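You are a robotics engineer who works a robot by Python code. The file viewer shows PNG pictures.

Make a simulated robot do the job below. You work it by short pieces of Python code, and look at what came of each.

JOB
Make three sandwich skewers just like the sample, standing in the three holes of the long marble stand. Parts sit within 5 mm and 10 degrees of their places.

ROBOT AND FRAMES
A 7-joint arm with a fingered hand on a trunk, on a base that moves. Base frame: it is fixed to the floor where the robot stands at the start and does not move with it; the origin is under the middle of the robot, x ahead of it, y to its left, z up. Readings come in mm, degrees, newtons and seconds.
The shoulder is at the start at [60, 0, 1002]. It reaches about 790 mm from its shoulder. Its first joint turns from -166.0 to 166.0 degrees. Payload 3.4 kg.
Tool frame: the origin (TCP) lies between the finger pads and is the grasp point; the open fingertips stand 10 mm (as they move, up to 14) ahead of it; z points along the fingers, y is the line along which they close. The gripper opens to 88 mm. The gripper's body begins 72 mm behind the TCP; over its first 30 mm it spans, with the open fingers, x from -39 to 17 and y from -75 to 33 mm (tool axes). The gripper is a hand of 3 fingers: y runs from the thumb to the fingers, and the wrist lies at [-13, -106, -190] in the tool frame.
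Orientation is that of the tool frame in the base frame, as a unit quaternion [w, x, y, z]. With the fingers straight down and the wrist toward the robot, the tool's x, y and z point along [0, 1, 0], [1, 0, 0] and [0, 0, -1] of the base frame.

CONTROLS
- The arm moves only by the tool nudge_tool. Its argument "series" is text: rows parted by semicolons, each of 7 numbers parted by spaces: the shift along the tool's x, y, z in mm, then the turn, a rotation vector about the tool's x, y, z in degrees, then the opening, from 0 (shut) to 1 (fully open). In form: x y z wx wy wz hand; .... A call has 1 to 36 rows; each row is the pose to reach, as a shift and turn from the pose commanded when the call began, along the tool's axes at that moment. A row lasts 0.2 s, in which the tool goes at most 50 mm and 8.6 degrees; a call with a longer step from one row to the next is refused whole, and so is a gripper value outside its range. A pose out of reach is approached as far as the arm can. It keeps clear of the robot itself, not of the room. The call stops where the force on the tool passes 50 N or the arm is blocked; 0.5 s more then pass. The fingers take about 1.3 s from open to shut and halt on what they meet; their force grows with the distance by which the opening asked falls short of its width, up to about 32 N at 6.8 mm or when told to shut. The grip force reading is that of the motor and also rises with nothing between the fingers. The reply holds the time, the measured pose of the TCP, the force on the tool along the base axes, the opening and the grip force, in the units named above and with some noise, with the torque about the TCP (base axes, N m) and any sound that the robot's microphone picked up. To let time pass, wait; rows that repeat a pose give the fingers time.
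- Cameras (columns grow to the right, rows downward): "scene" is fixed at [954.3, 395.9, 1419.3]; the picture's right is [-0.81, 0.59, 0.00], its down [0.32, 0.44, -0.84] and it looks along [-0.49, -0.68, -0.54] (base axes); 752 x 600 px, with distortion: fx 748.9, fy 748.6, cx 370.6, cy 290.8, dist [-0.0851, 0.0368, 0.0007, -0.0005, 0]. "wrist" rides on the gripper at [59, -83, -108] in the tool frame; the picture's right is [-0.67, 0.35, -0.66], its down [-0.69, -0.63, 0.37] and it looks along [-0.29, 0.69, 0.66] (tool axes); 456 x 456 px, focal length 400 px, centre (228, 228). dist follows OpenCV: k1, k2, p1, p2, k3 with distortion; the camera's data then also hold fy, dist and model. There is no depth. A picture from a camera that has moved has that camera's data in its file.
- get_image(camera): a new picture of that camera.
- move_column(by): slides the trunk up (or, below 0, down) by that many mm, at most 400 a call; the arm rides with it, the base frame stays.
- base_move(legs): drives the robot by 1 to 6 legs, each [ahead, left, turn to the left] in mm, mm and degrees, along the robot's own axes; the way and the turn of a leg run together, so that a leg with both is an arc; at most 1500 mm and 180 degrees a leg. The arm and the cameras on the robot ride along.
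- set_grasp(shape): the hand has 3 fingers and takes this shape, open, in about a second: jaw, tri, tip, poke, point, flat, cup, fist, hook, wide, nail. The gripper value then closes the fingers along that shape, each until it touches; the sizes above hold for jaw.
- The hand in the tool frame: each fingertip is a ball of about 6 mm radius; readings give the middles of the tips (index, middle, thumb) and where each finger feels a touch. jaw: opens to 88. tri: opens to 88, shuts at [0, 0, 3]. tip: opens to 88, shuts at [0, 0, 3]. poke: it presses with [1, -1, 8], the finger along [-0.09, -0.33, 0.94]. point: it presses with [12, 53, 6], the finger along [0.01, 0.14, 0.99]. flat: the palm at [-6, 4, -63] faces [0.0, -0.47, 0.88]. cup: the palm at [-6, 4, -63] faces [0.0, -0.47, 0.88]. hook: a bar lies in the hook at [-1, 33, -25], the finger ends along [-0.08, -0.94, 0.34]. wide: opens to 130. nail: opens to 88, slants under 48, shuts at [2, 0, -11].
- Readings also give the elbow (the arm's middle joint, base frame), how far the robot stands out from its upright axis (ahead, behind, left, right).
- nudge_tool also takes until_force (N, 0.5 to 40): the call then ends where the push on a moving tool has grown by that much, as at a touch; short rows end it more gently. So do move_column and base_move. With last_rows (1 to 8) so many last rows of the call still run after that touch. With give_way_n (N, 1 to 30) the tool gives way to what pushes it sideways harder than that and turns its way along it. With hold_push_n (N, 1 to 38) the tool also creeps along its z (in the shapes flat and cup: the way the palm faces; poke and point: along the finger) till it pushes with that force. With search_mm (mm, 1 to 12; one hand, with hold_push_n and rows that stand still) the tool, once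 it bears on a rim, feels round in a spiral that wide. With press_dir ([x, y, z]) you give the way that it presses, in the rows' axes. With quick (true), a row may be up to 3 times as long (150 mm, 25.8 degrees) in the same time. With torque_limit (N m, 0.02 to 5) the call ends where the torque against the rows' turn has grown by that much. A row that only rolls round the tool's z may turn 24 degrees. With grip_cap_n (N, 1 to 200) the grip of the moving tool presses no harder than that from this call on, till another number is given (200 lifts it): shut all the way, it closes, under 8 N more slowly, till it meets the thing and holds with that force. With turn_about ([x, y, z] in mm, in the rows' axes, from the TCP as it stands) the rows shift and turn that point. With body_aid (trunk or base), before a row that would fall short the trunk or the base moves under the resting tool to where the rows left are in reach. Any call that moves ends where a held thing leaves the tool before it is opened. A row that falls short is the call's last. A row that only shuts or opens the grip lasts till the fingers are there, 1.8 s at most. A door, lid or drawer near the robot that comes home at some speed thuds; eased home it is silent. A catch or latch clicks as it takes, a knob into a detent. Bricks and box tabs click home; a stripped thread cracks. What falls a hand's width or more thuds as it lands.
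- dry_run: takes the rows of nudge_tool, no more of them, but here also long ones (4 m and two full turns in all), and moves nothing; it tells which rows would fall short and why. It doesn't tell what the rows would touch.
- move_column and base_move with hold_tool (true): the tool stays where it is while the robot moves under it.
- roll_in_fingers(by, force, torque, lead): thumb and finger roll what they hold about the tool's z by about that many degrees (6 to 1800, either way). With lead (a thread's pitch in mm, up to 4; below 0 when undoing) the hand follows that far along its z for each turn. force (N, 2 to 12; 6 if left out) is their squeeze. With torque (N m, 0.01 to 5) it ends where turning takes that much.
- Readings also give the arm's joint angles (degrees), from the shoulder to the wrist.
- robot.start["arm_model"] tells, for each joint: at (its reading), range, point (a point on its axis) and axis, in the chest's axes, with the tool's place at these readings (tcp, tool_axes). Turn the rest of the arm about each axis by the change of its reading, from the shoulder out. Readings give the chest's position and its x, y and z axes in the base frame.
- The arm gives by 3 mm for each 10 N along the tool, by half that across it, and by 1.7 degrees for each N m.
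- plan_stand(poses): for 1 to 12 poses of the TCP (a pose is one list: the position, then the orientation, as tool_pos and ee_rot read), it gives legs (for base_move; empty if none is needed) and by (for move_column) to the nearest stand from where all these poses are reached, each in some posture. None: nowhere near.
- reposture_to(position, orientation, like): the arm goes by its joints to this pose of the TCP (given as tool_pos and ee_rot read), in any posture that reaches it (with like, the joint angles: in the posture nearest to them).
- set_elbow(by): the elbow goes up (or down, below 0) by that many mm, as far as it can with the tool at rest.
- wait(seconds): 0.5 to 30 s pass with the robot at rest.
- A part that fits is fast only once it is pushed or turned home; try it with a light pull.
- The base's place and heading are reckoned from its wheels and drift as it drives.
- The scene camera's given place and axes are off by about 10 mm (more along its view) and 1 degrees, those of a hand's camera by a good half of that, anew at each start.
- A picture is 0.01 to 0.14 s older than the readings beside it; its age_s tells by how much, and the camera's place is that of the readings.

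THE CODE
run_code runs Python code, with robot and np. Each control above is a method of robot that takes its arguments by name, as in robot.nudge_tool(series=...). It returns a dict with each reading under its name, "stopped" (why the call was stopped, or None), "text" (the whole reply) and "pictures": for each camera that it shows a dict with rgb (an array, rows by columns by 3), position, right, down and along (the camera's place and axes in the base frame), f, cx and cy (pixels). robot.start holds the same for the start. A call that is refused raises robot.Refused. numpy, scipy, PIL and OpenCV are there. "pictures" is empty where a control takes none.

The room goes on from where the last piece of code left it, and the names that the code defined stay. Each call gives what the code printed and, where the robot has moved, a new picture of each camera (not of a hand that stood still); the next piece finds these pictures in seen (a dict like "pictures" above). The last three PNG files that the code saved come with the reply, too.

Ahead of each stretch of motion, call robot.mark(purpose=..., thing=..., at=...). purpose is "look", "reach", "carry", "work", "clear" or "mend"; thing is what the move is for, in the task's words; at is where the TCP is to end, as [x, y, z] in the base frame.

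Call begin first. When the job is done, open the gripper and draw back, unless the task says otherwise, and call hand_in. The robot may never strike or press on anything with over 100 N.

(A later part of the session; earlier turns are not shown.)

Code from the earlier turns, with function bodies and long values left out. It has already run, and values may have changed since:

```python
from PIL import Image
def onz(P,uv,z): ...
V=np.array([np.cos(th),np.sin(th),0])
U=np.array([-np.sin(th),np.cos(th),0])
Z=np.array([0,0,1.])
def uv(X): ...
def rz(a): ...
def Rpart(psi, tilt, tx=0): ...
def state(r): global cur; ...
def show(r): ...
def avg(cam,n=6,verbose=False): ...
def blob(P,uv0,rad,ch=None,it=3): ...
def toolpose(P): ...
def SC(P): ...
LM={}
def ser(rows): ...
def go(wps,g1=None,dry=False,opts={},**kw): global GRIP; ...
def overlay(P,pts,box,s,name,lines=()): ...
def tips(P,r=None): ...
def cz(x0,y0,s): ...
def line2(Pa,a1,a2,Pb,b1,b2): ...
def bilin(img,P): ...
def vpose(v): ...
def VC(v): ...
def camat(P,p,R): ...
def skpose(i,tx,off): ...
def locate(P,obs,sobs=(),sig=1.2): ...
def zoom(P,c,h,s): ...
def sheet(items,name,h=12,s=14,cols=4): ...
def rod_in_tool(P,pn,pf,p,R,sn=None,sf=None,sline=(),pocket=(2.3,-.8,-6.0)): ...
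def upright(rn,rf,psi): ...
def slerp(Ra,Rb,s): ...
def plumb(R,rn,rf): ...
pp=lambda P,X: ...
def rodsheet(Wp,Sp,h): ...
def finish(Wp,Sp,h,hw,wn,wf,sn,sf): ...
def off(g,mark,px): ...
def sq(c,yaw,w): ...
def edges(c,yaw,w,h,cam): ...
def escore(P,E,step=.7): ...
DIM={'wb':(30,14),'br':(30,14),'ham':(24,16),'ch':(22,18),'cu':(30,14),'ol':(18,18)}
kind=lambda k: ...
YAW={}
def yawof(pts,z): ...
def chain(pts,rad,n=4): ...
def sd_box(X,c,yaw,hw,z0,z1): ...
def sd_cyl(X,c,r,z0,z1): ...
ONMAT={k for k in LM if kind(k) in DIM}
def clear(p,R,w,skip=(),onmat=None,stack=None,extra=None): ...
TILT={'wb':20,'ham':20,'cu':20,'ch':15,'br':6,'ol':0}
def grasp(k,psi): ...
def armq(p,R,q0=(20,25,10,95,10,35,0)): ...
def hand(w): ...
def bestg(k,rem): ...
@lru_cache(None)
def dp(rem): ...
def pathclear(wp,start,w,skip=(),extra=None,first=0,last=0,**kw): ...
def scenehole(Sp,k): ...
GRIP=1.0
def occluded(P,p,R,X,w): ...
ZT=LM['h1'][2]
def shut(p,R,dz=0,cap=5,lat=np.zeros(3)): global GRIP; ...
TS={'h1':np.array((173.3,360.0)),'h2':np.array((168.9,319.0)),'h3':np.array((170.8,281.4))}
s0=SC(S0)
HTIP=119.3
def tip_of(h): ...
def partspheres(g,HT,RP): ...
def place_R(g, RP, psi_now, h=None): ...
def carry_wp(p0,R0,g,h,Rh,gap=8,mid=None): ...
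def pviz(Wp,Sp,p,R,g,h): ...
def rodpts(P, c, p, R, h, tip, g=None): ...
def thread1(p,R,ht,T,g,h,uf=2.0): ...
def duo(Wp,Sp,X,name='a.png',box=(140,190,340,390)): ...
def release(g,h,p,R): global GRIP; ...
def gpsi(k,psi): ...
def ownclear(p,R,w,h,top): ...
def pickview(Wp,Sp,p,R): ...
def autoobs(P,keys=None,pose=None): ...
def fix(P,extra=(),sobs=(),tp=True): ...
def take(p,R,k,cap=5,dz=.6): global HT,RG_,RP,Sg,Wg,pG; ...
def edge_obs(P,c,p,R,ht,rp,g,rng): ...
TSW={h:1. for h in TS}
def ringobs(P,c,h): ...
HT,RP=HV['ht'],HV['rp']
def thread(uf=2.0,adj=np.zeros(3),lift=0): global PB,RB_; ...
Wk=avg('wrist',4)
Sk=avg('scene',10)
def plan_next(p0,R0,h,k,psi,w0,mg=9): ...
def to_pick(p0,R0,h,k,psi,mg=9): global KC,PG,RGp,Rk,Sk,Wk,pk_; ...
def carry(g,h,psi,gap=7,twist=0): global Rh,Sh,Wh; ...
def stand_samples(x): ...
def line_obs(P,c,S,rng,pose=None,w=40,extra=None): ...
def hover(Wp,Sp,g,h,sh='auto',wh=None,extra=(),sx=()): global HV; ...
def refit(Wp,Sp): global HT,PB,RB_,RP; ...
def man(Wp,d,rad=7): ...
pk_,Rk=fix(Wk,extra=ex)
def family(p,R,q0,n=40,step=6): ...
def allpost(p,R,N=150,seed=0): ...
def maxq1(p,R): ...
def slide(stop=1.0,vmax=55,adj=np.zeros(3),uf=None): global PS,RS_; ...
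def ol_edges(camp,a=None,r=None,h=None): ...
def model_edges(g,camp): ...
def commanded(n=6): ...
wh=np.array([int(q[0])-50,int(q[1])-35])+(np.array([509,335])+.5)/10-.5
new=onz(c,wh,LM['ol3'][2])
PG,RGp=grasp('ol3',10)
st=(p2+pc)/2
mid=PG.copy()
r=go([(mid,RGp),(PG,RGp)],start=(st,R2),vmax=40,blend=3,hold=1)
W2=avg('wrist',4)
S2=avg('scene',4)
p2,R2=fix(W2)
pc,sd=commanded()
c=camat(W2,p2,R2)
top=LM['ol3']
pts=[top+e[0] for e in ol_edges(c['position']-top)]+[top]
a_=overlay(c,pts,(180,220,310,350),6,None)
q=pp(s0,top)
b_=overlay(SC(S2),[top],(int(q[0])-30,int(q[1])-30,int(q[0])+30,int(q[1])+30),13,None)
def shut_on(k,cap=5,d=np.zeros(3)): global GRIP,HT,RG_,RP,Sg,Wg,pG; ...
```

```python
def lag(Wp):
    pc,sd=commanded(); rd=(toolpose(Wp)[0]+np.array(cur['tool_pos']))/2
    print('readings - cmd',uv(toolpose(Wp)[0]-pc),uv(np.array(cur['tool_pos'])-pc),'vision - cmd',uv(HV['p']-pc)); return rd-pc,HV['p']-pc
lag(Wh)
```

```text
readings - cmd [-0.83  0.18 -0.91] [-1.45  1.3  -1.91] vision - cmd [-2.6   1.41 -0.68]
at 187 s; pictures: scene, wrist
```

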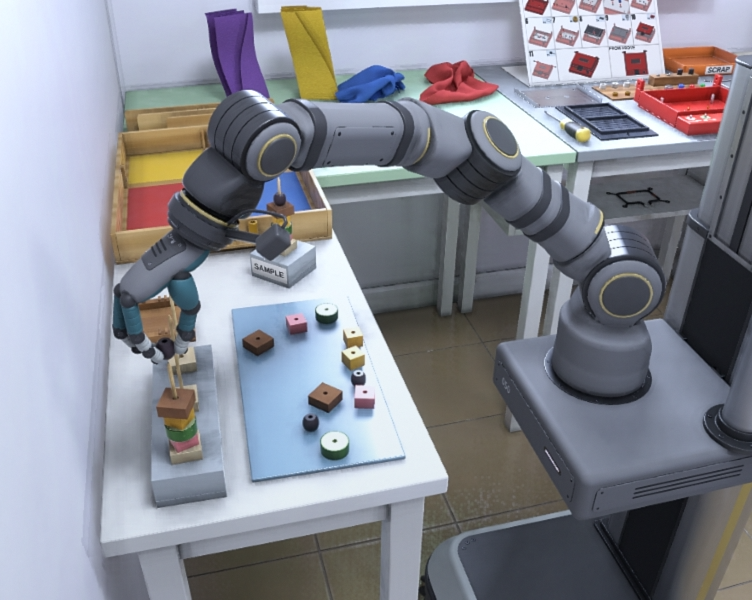

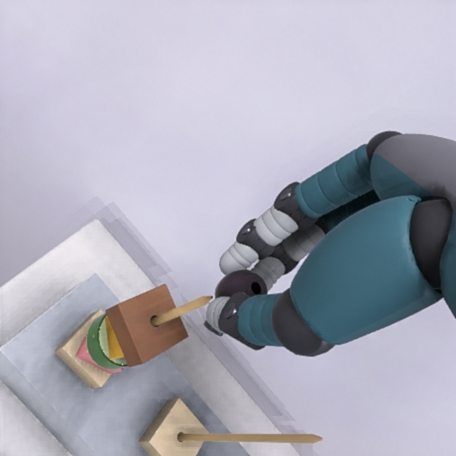

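```python
ok=thread(uf=1.7,adj=-.45*U+.3*V); print(ok)
Wt=avg('wrist',3);St=avg('scene',4);duo(Wt,St,PB)
```

```text
stopped None t 189.5 uvz [149.  777.  967.1] F [-0.3, 0.8, 0.4] w 10.7 gf 5.1 q [-157.3, -48.5, -105.8, 60.7, -63.6, 65.2, 28.2]
   err [ 3.4 -2.4  0.2] [ 0.13  0.   -0.03] n 9
[[5.2, 8.9, 3.0], [-9.0, 10.9, 3.7], [0.2, -15.0, 1.3]] [[3.1, 4.3, 3.3], [-8.2, 7.1, 3.5], [-1.6, -9.3, 2.2]]
True
at 189 s; pictures: scene, wrist, a.png
```

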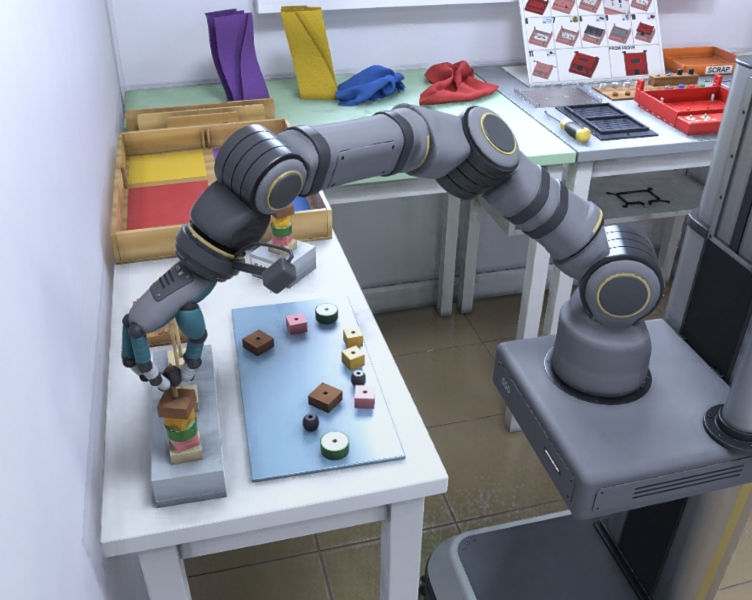

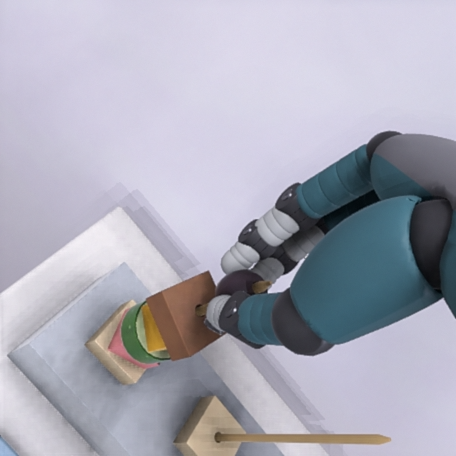

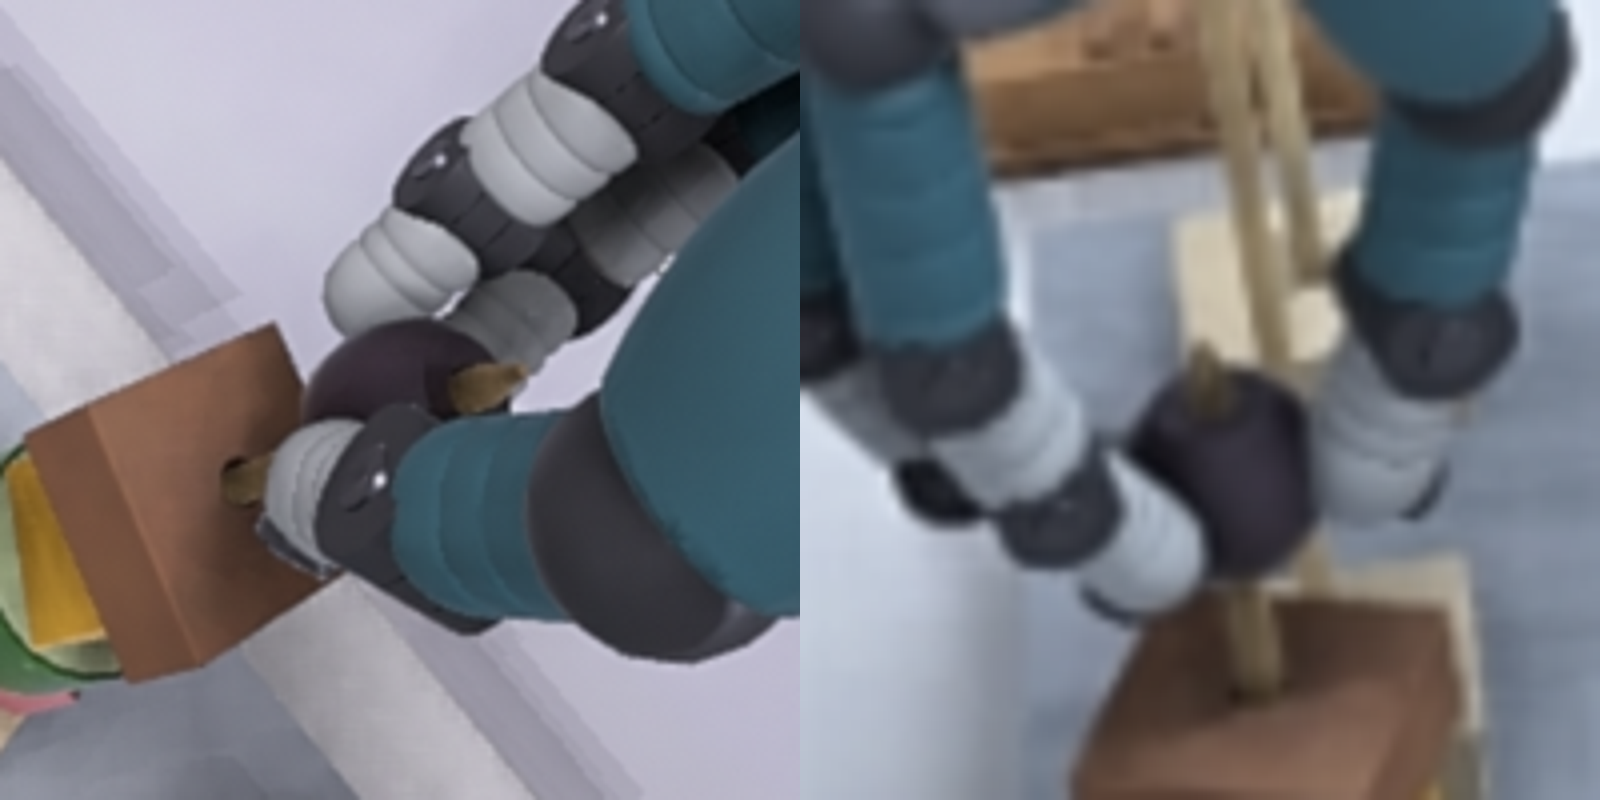

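```python
q=pp(s0,PB); tp=np.array([int(q[0])-40+40.25-.5,int(q[1])-45+34.55-.5]); print(tp,uv(onz(s0,tp,ZT+HTIP)-LM['h1']))
TS['h1']=tp; refit(Wt,St); print('olive top - axis',uv(PB+RB_@HV['ht']-LM['h1'])); lag(Wt)
```

```text
[169.75 363.05] [  3.82   0.06 119.3 ]
rods {'h1': (1, False), 'h2': (15, True), 'h3': (0, False)} lm 0 stand 13 edges 13 17 scene hole False n>2sig 1 dpose [-2.68  0.66 -0.73] dHT [-0.09  0.16  0.1 ] dR [-0.63  0.58 -0.02]
bottom hole - tip [ -0.24   0.45 -25.8 ] sd [1.28 2.82 0.51] lean [2.36 0.  ] dtip [-1.46 -0.06 -0.  ] tilt [ 0.18 -1.87] yaw 0.2
refit - aim [ 0.83 -1.18 -0.84]
olive top - axis [  2.17  -0.13 111.48]
readings - cmd [ 1.03 -1.3   0.04] [ 1.34 -0.52 -0.48] vision - cmd [-1.49 -0.24 -0.95]
at 189 s; pictures: scene, wrist, a.png
```

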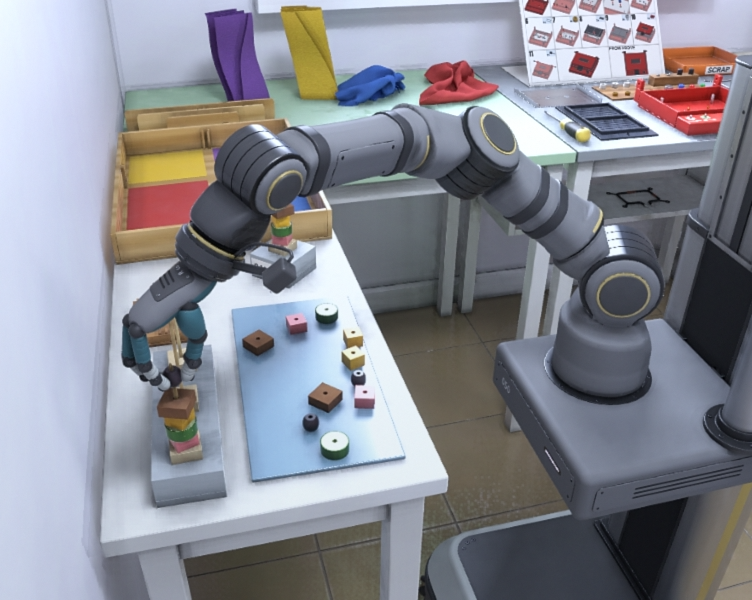

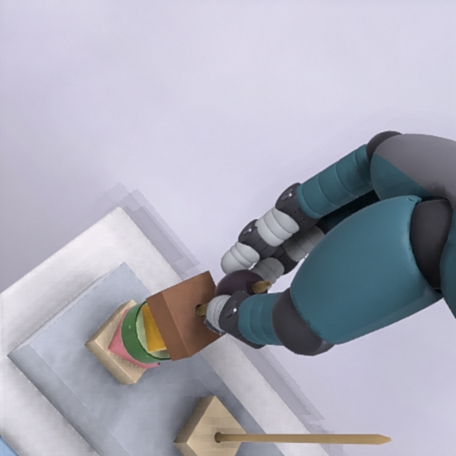

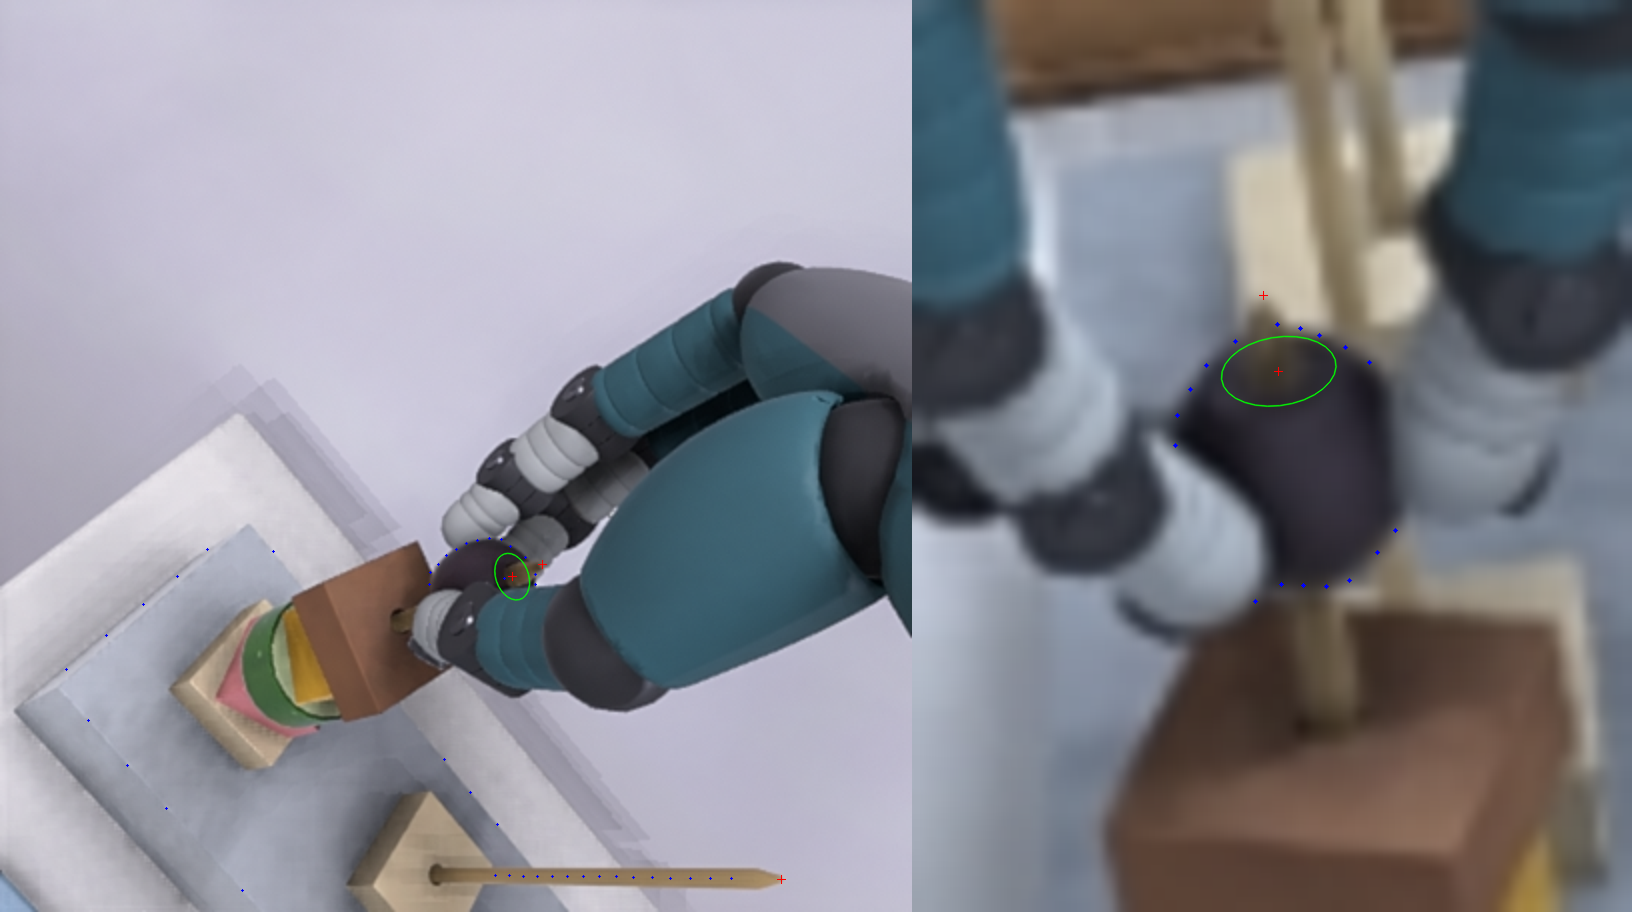

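```python
slide(stop=.6,adj=-.7*U,vmax=35)
Wt=avg('wrist',3);St=avg('scene',4);duo(Wt,St,PS)
```

```text
clear (np.float64(50.9), 'wall') own 6.6 low 1.1
stopped None t 190.7 uvz [144.7 775.3 950.8] F [0.9, 0.0, -0.5] w 10.8 gf 5.0 q [-155.3, -48.7, -106.0, 64.3, -64.0, 62.7, 29.6]
   err [ 1.9 -0.6  1.1] [-0.01  0.03  0.04] n 5
[[5.2, 8.9, 3.0], [-9.0, 10.9, 3.7], [0.2, -15.0, 1.3]] [[1.9, 5.0, 2.1], [-8.8, 6.8, 3.9], [-1.1, -9.7, 2.4]]
at 191 s; pictures: scene, wrist, a.png
```

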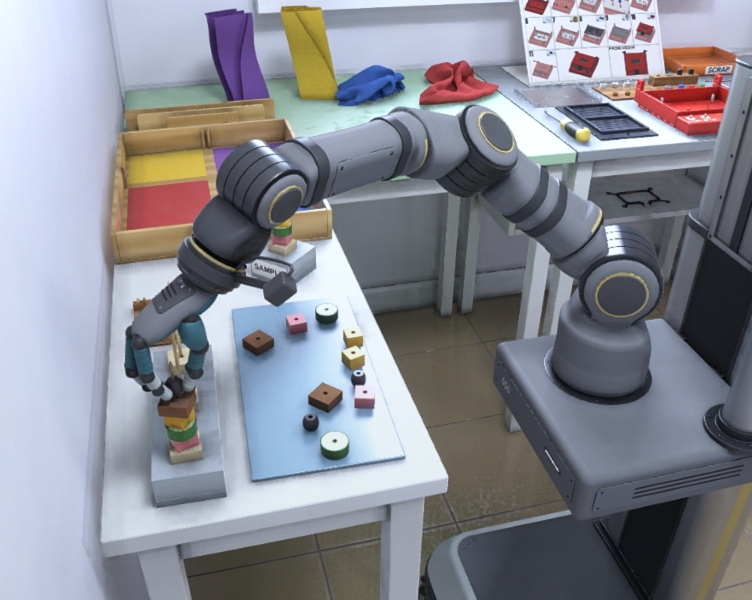

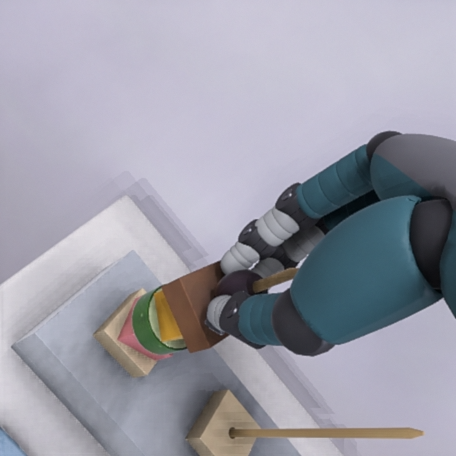

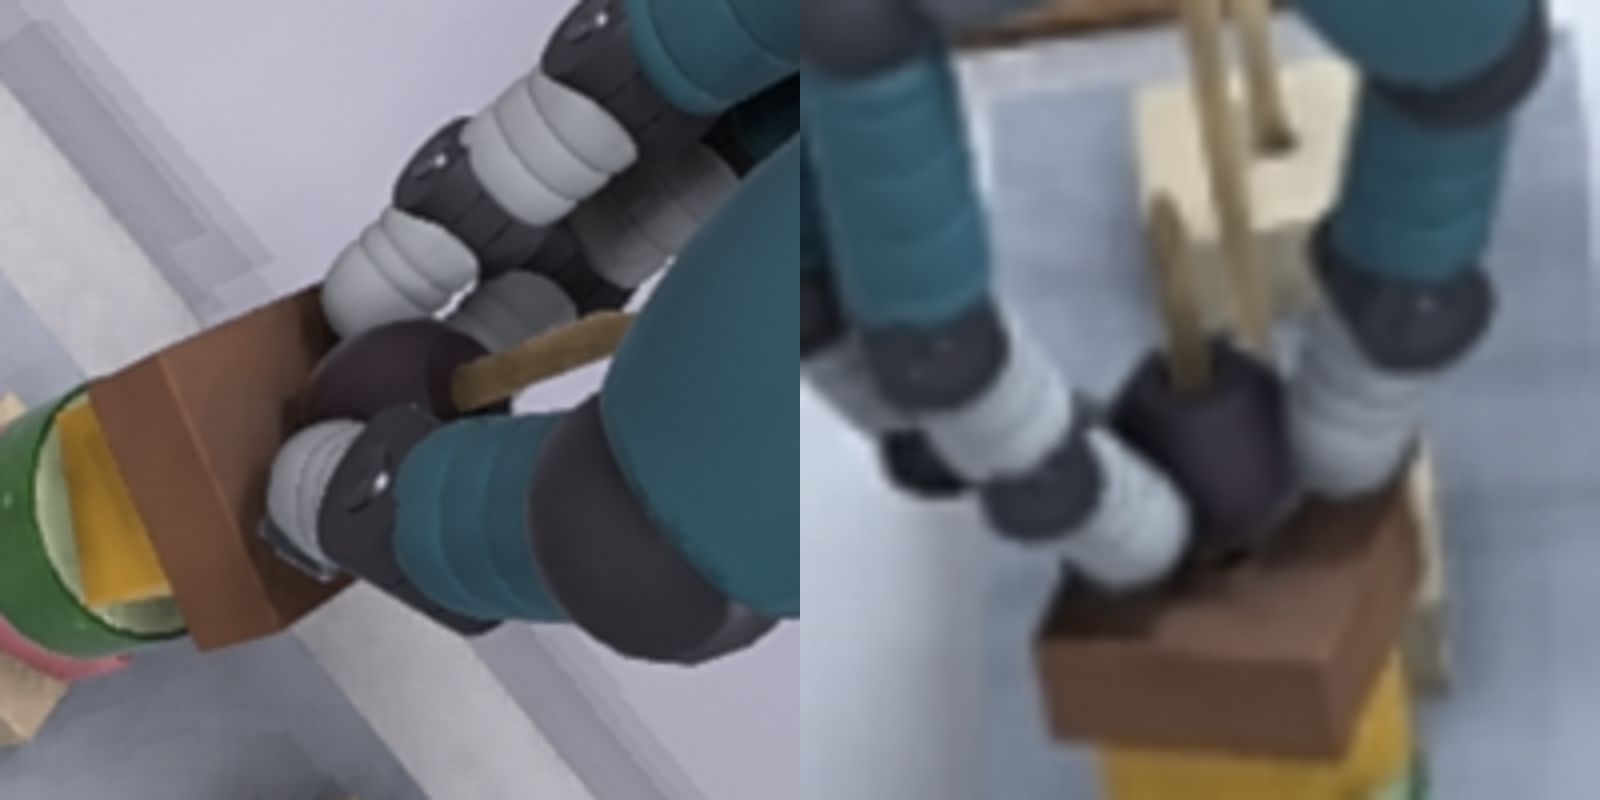

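```python
q=pp(s0,PS); tp=np.array([int(q[0])-40+36.05-.5,int(q[1])-45+19.35-.5]); print(tp,uv(onz(s0,tp,ZT+HTIP)-LM['h1'])); TS['h1']=tp
st={'h1':94,'h2':14,'h3':14}
for h in('h2','h3'):
    z=14
    for g,ps in[('ham',(-73,17)),('cu',(-45,-30,-15,0)),('ch',(-39,51)),('br',(-22,)),('ol',(-15,0))]:
        z+=DIM[g][1]
        for psi in ps:
            R=Rpart(psi,TILT[g]); p=LM[h]+(z-2)*Z
            c=min(clear(p+dz*Z,R,DIM[g][0]+9,skip=(h,'stand'),stack=st) for dz in(0,15,30,45))
            print(h,g,psi,c,maxq1(p,R)[0],maxq1(LM[h]+140*Z,R)[0])
    st[h]=94
for k in('ham2','ham3'):
    for psi in(-104,-84,-14,6): print(k,gpsi(k,psi),clear(*grasp(k,gpsi(k,psi)),33,skip=(k,)))
```

```text
[169.55 360.85] [  0.3    0.21 119.3 ]
h2 ham -73 (np.float64(17.6), 'h3') -154.1 -163.1
h2 ham 17 (np.float64(0.7), 'h3') -133.7 -143.5
h2 cu -45 (np.float64(18.2), 'h3') -139.5 -144.7
h2 cu -30 (np.float64(17.4), 'h3') -133.7 -138.5
h2 cu -15 (np.float64(19.2), 'h3') -130.6 -135.8
h2 cu 0 (np.float64(18.3), 'h3') -130.5 -136.9
h2 ch -39 (np.float64(22.7), 'h3') -141.7 -147.3
Traceback (most recent call last):
  File "code136", line 10, in <module>
    print(h,g,psi,c,maxq1(p,R)[0],maxq1(LM[h]+140*Z,R)[0])
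                                  ~~~~~^^^^^^^^^^^^^^^
  File "code121", line 9, in maxq1
    return round(best-180,1),bq.round(0)
                             ^^
UnboundLocalError: cannot access local variable 'bq' where it is not associated with a value
at 191 s; pictures: none, as the robot has not moved
```

```python
def mq(p,R):
    try: return maxq1(p,R)[0]
    except UnboundLocalError: return None
st={'h1':94,'h2':14,'h3':14}
for h in('h2','h3'):
    z=14
    for g,ps in[('ham',(-73,-43,17)),('cu',(-30,-15)),('ch',(-39,)),('br',(-22,)),('ol',(-15,0))]:
        z+=DIM[g][1]
        for psi in ps:
            R=Rpart(psi,TILT[g]); p=LM[h]+(z-2)*Z
            c=min(clear(p+dz*Z,R,DIM[g][0]+9,skip=(h,'stand'),stack=st) for dz in(0,15,30,45))
            print(h,g,psi,c,mq(p,R),mq(LM[h]+140*Z,R))
    st[h]=94
for k in('ham2','ham3'):
    for psi in(-104,-84,-14,6): print(k,gpsi(k,psi),clear(*grasp(k,gpsi(k,psi)),33,skip=(k,)))
```

```text
h2 ham -73 (np.float64(17.6), 'h3') -154.1 -163.1
h2 ham -43 (np.float64(18.3), 'h3') -138.3 -143.7
h2 ham 17 (np.float64(0.7), 'h3') -133.7 -143.5
h2 cu -30 (np.float64(17.4), 'h3') -133.7 -138.5
h2 cu -15 (np.float64(19.2), 'h3') -130.6 -135.8
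h2 ch -39 (np.float64(22.7), 'h3') -141.7 -147.3
h2 br -22 (np.float64(40.5), 'h3') -143.6 -149.6
h2 ol -15 (np.float64(43.6), 'h1') -147.1 -152.4
h2 ol 0 (np.float64(44.5), 'h1') -142.6 -147.6
h3 ham -73 (np.float64(18.8), 'h2') -141.4 -148.7
h3 ham -43 (np.float64(31.9), 'h2') -127.0 -131.8
h3 ham 17 (np.float64(37.8), 'h2') -128.2 -140.1
h3 cu -30 (np.float64(36.3), 'h2') -123.5 -128.1
h3 cu -15 (np.float64(43.2), 'h2') -121.8 -127.2
h3 ch -39 (np.float64(34.0), 'h2') -130.3 -135.5
h3 br -22 (np.float64(40.7), 'h2') -132.7 -138.4
h3 ol -15 (np.float64(43.6), 'h2') -136.0 -141.0
h3 ol 0 (np.float64(44.5), 'h2') -132.7 -137.6
ham2 -104.30644411776503 (np.float64(-7.2), 'ol2')
ham2 -104.30644411776503 (np.float64(-7.2), 'ol2')
ham2 -14.306444117765023 (np.float64(-2.5), 'br2')
ham2 -14.306444117765023 (np.float64(-2.5), 'br2')
ham3 -84.24095974521174 (np.float64(17.7), 'cu3')
ham3 -84.24095974521174 (np.float64(17.7), 'cu3')
ham3 5.759040254788267 (np.float64(1.0), 'cu3')
ham3 5.759040254788267 (np.float64(1.0), 'cu3')
at 191 s; pictures: none, as the robot has not moved
```

```python
release('ol','h1',PS,RS_)
to_pick(PS,RS_,'h1','ham3',-84)
```

```text
stopped None t 192.1 uvz [144.6 775.2 951. ] F [-0.2, -0.1, 0.0] w 26.3 gf 0.0 q [-155.3, -48.7, -106.0, 64.3, -64.0, 62.7, 29.6]
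[[3.8, 19.0, 3.0], [-9.0, 19.8, 4.4], [0.4, -19.6, 2.2]] None
plan ((np.float64(2.7561120199636893), 'h1'), (45, 12, 35, 0, 0.4), 16) grasp clearance 17.7
stopped None t 195.7 uvz [-99.4 621.2 860.3] F [-0.4, 0.6, 0.0] w 31.6 gf 0.0 q [-72.8, 9.9, -78.0, 121.8, -40.1, 39.6, 116.7]
   err [ 1.8 -3.6  1.7] [ 0.22  0.06 -0.25] n 17
elbow [  42.  261. 1180.] chest [143.3, -56.3, 922.6]
fix ['br3', 'ham3'] [1.11 0.91 1.18] maxres 1.3
off [ 3.26 -2.36 21.68]
at 196 s; pictures: scene, wrist, a.png
```

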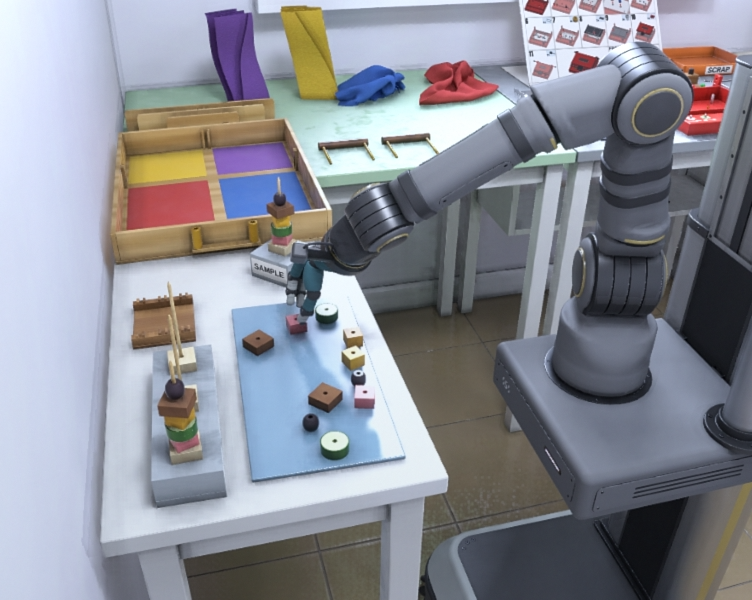

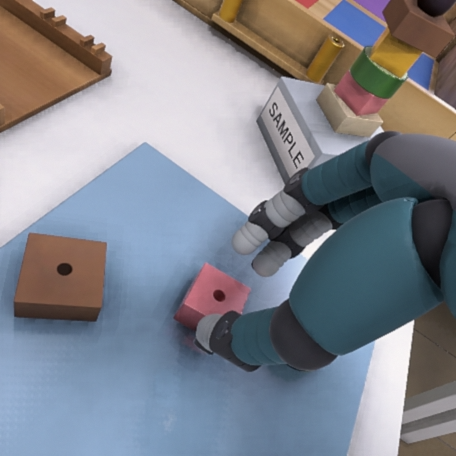

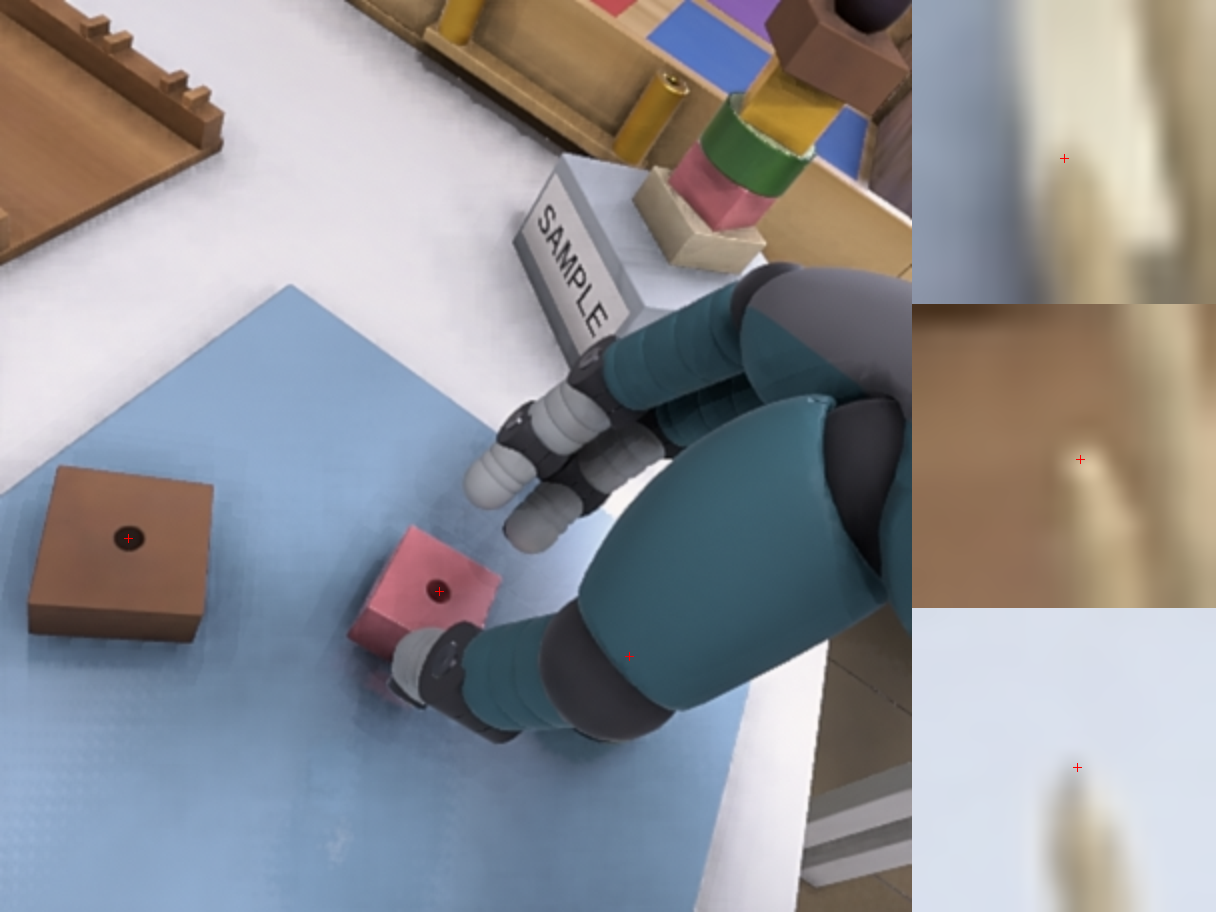

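```python
TS['h1']=np.array([169.7,360.3])
def st_est(Wp,p,f=.7):
    pc,sd=commanded(); l=(toolpose(Wp)[0]+np.array(cur['tool_pos']))/2-pc; print('lag',uv(l)); return p-f*l+.3*Z
take(st_est(Wk,pk_),Rk,'ham3',dz=.5)
```

```text
lag [-0.34 -1.76  0.75]
stopped None t 198.9 uvz [-102.6  623.4  839.2] F [0.4, -0.8, 2.5] w 19.1 gf 5.0 q [-66.2, 15.4, -73.2, 123.3, -36.7, 33.1, 116.1]
[[5.3, 15.7, 4.1], [-10.9, 16.2, 2.3], [-0.3, -18.0, 1.9]] [[5.4, 10.5, 3.5], [-9.8, 11.3, 5.9], [0.3, -13.1, 1.5]]
fix ['br3'] [0.31 1.35 0.48] maxres 1.4
off [-0.23  0.98  0.  ] part moved [0.95 0.12 0.  ] HT [ 1.29 -1.25 -2.63]
at 199 s; pictures: scene, wrist, a.png
```

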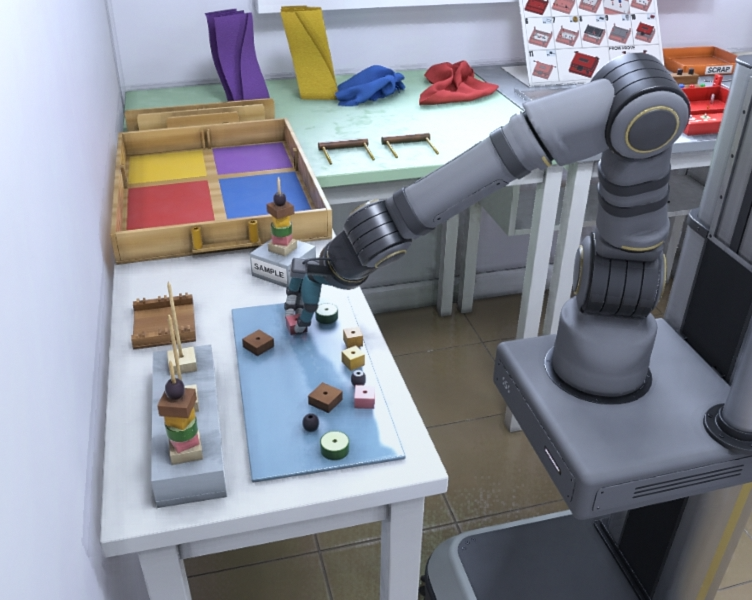

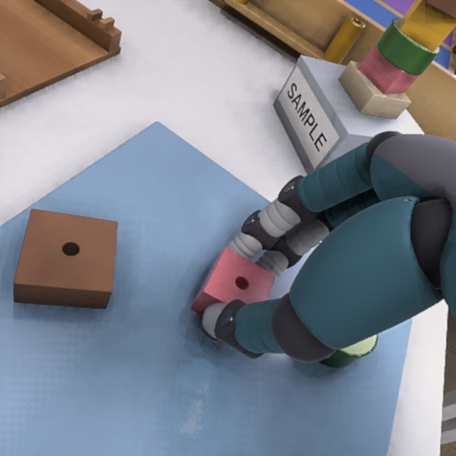

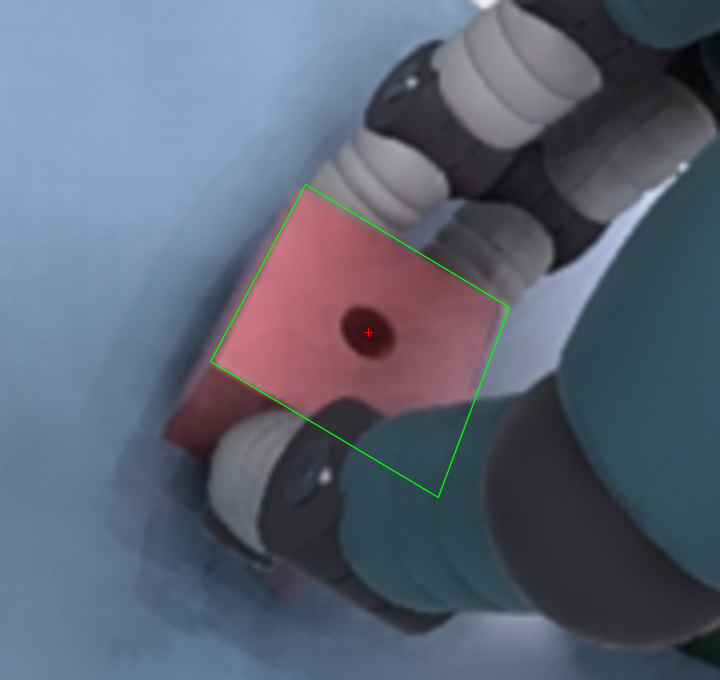

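```python
carry('ham','h2',-73,twist=30); lag(Wh)
```

```text
[(17.7, 'cu3'), (26.7, 'cu3'), (44.9, 'br3'), (69.8, 'br3'), (87.4, 'h3'), (66.8, 'h3'), (41.4, 'h3'), (29.7, 'h3'), (13.8, 'h2'), (6.7, 'h2'), (5.3, 'h2')]
stopped None t 201.5 uvz [ 59.5 779.  997.4] F [0.1, -0.3, -1.1] w 20.0 gf 5.3 q [-43.0, 28.9, -51.6, 71.2, 10.3, 49.9, 49.4]
   err [ 0.3  0.9 -3.8] [0.01 0.2  0.08] n 12
[[4.4, 13.4, 3.3], [-9.0, 15.1, 2.6], [1.1, -17.7, 2.2]] [[3.5, 10.5, 2.6], [-9.2, 11.2, 3.0], [1.9, -13.7, 2.1]] chest [143.5, -56.3, 922.6]
rods {'h1': (0, False), 'h2': (6, False), 'h3': (0, False)} lm 0 stand 11 edges 32 33 scene hole True n>2sig 1 dpose [-1.75  0.17  0.4 ] dHT [ 0.17 -0.2   0.19] dR [ 1.69 -2.28  1.8 ]
bottom hole - tip [-1.26  0.01  3.88] sd [0.64 0.36 0.53] lean [-5.2   0.77] dtip [-0.08 -0.01 -0.01] tilt [0.21 3.28] yaw 46.7
readings - cmd [ 2.07  1.19 -2.23] [ 1.69  0.94 -1.45] vision - cmd [ 0.14  1.23 -1.44]
at 202 s; pictures: scene, wrist, a.png
```

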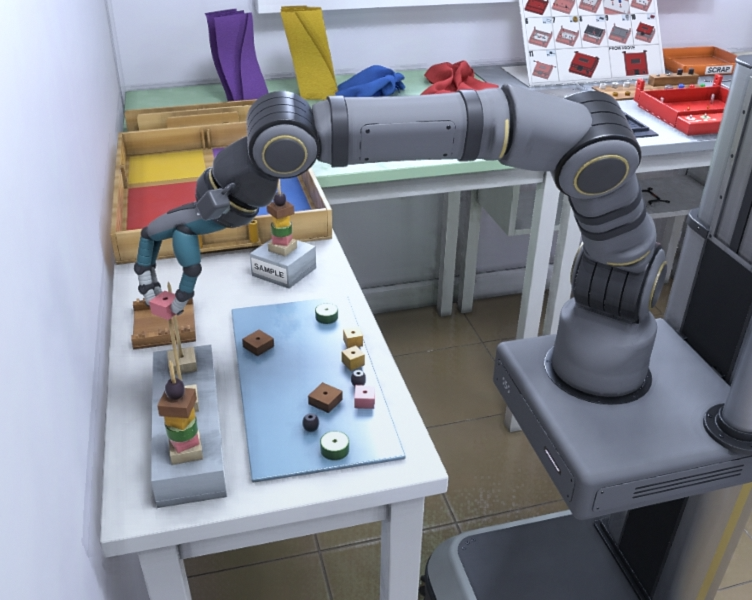

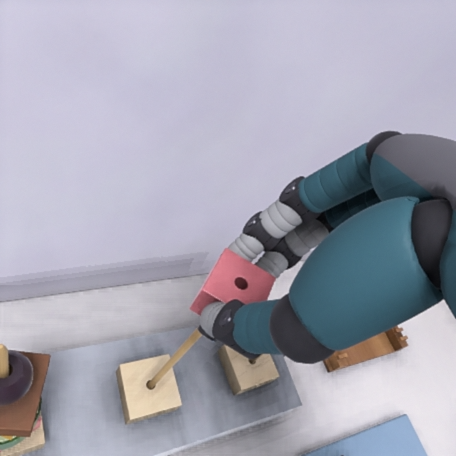

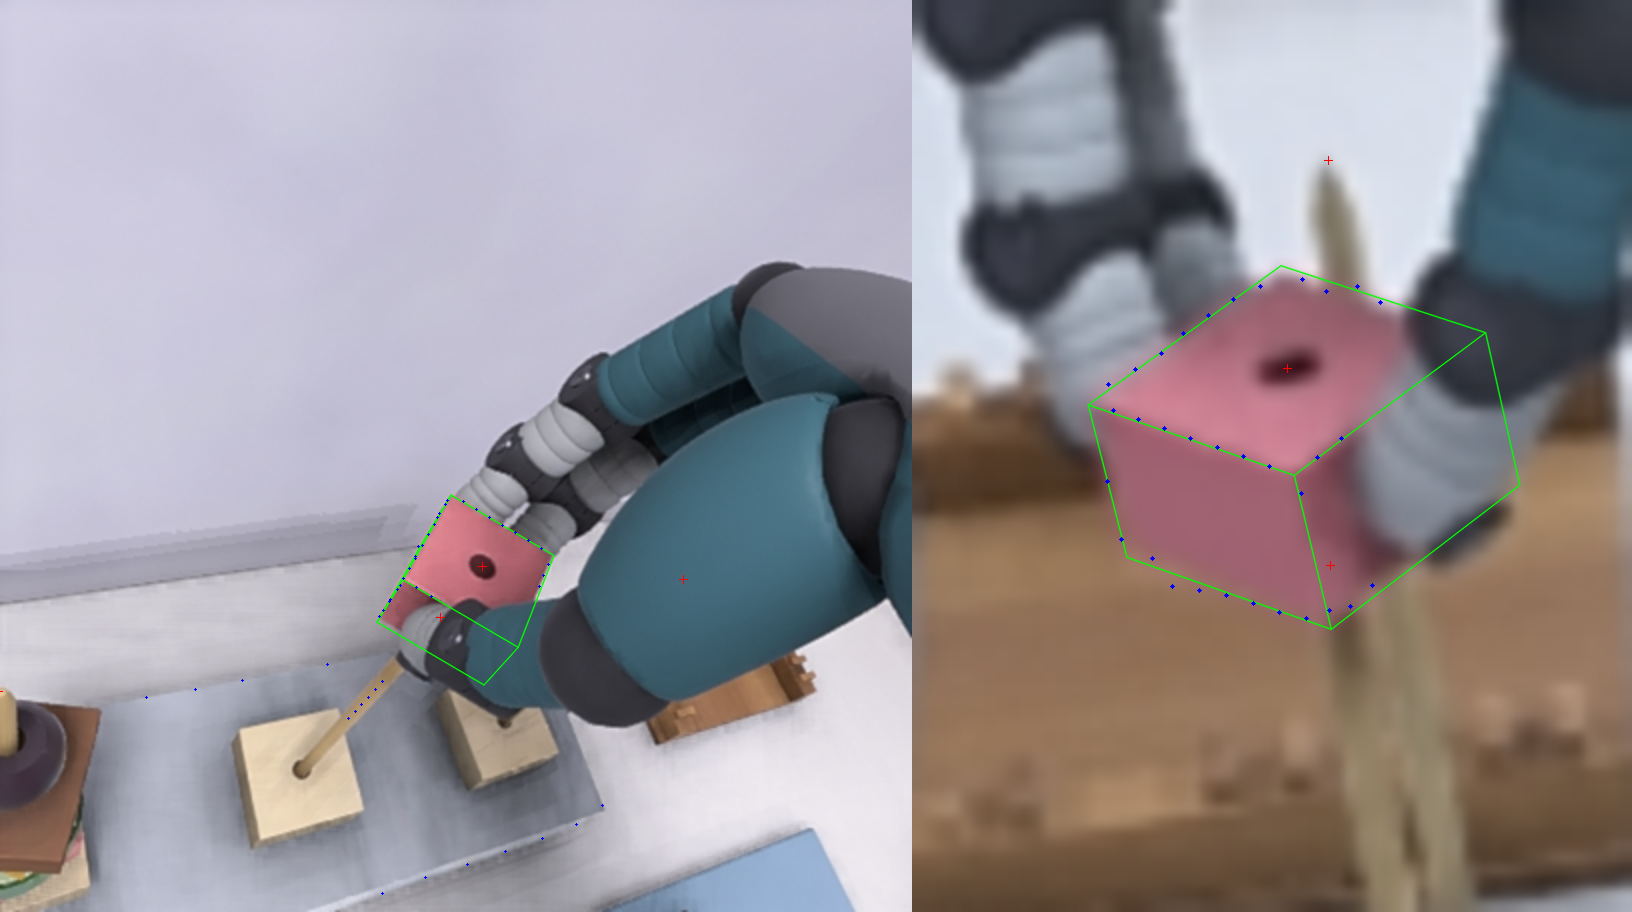

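```python
ok=thread(adj=.3*U+.4*V); print(ok)
Wt=avg('wrist',3);St=avg('scene',4);duo(Wt,St,PB)
```

```text
stopped None t 203.6 uvz [ 60.6 777.4 971.9] F [-0.4, 0.5, 0.1] w 18.4 gf 5.0 q [-46.8, 27.2, -52.6, 79.8, 8.6, 41.1, 51.5]
   err [ 1.4 -1.3  1.3] [ 0.36  0.18 -0.23] n 9
[[4.4, 13.4, 3.3], [-8.6, 14.7, 4.1], [1.1, -18.2, 3.9]] [[3.8, 10.1, 3.5], [-9.3, 10.5, 4.6], [1.6, -14.2, 2.9]]
True
at 204 s; pictures: scene, wrist, a.png
```

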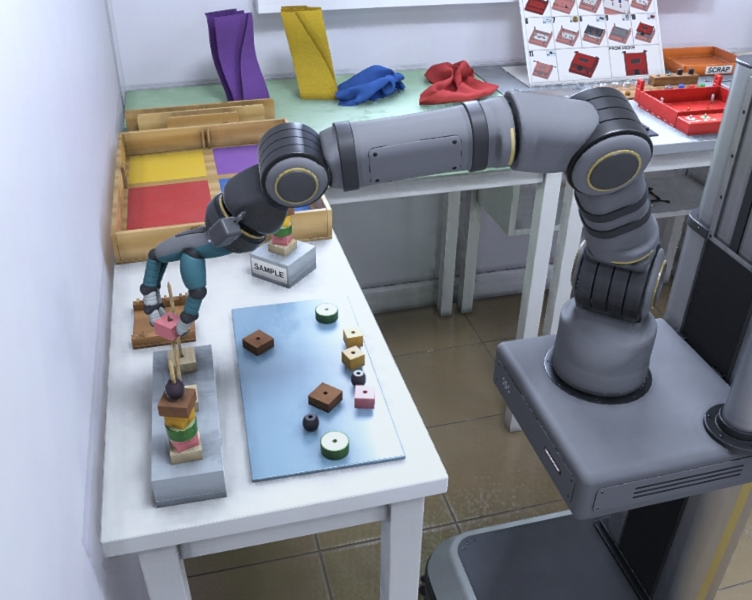

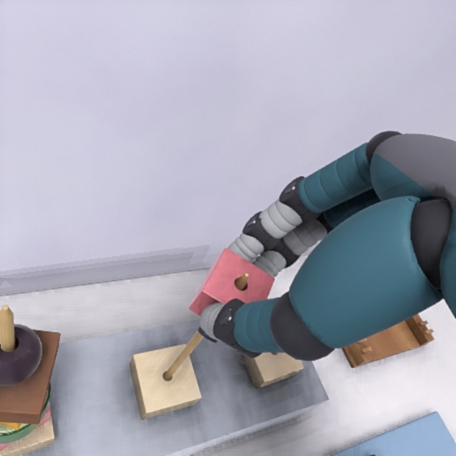

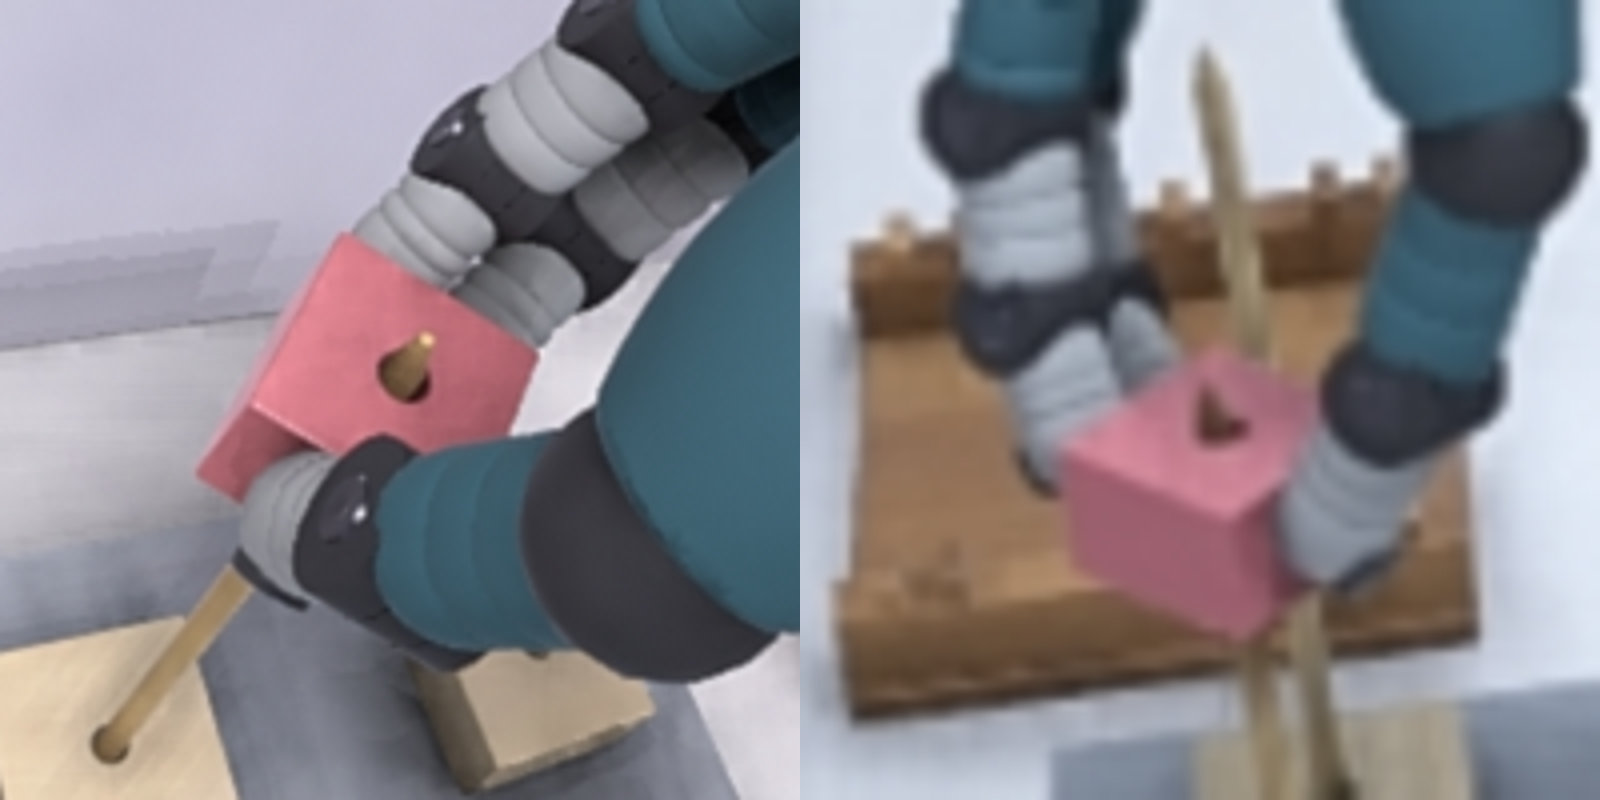

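```python
Rf=rz(-29.4)@RB_; seat=LM['h2']+15*Z-Rf@(HV['ht']-HV['rp']@Z*16); T1=tip_of('h1')
for f in(0,.3,.6,.8,1):
    R=slerp(RB_,Rf,min(1,f*1.3)); p=PB+(seat-PB)*f; H=hand(33); C=p+H[:,:3]@R.T
    d=sd_cyl(C,LM['h1'],2.5,ZT,ZT+120)-H[:,3]; d2=sd_cyl(C,LM['h1'],22,ZT,ZT+76)-H[:,3]; print(f,round(d.min(),1),H[d.argmin()],round(d2.min(),1),'lens-tip',uv(p+R@np.array([59,-83,-108.])-T1))
```

```text
0 56.3 [  0.  -23.5   3.    6.5] 46.2 lens-tip [-10.76 -53.14 109.7 ]
0.3 51.1 [  0.   -30.03 -13.     7.5 ] 32.6 lens-tip [ -0.13 -38.91  85.32]
0.6 45.0 [  0.   -30.03 -13.     7.5 ] 25.5 lens-tip [  7.37 -23.07  60.93]
0.8 41.1 [  0.75 -35.18 -35.5    8.62] 21.6 lens-tip [ 10.22 -13.73  44.67]
1 29.5 [  66. -103. -116.   20.] 21.1 lens-tip [ 10.94 -14.09  28.42]
at 204 s; pictures: none, as the robot has not moved
```

```python
slide(stop=.6)
Wt=avg('wrist',3);St=avg('scene',4);duo(Wt,St,PS)
```

```text
clear (np.float64(16.1), 'h3') own 8.2 low -0.5
stopped None t 206.0 uvz [ 64.3 776.3 890.5] F [0.0, 1.3, -0.5] w 18.4 gf 5.4 q [-55.7, 47.4, -63.5, 77.4, 6.0, 49.9, 89.2]
   err [ 0.2 -0.   1. ] [-0.04  0.07 -0.49] n 11
[[6.1, 13.9, 3.7], [-10.8, 15.5, 3.6], [0.4, -17.7, 2.4]] [[5.4, 11.0, 3.8], [-9.8, 11.7, 3.1], [0.7, -13.2, 2.8]]
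at 206 s; pictures: scene, wrist, a.png
```

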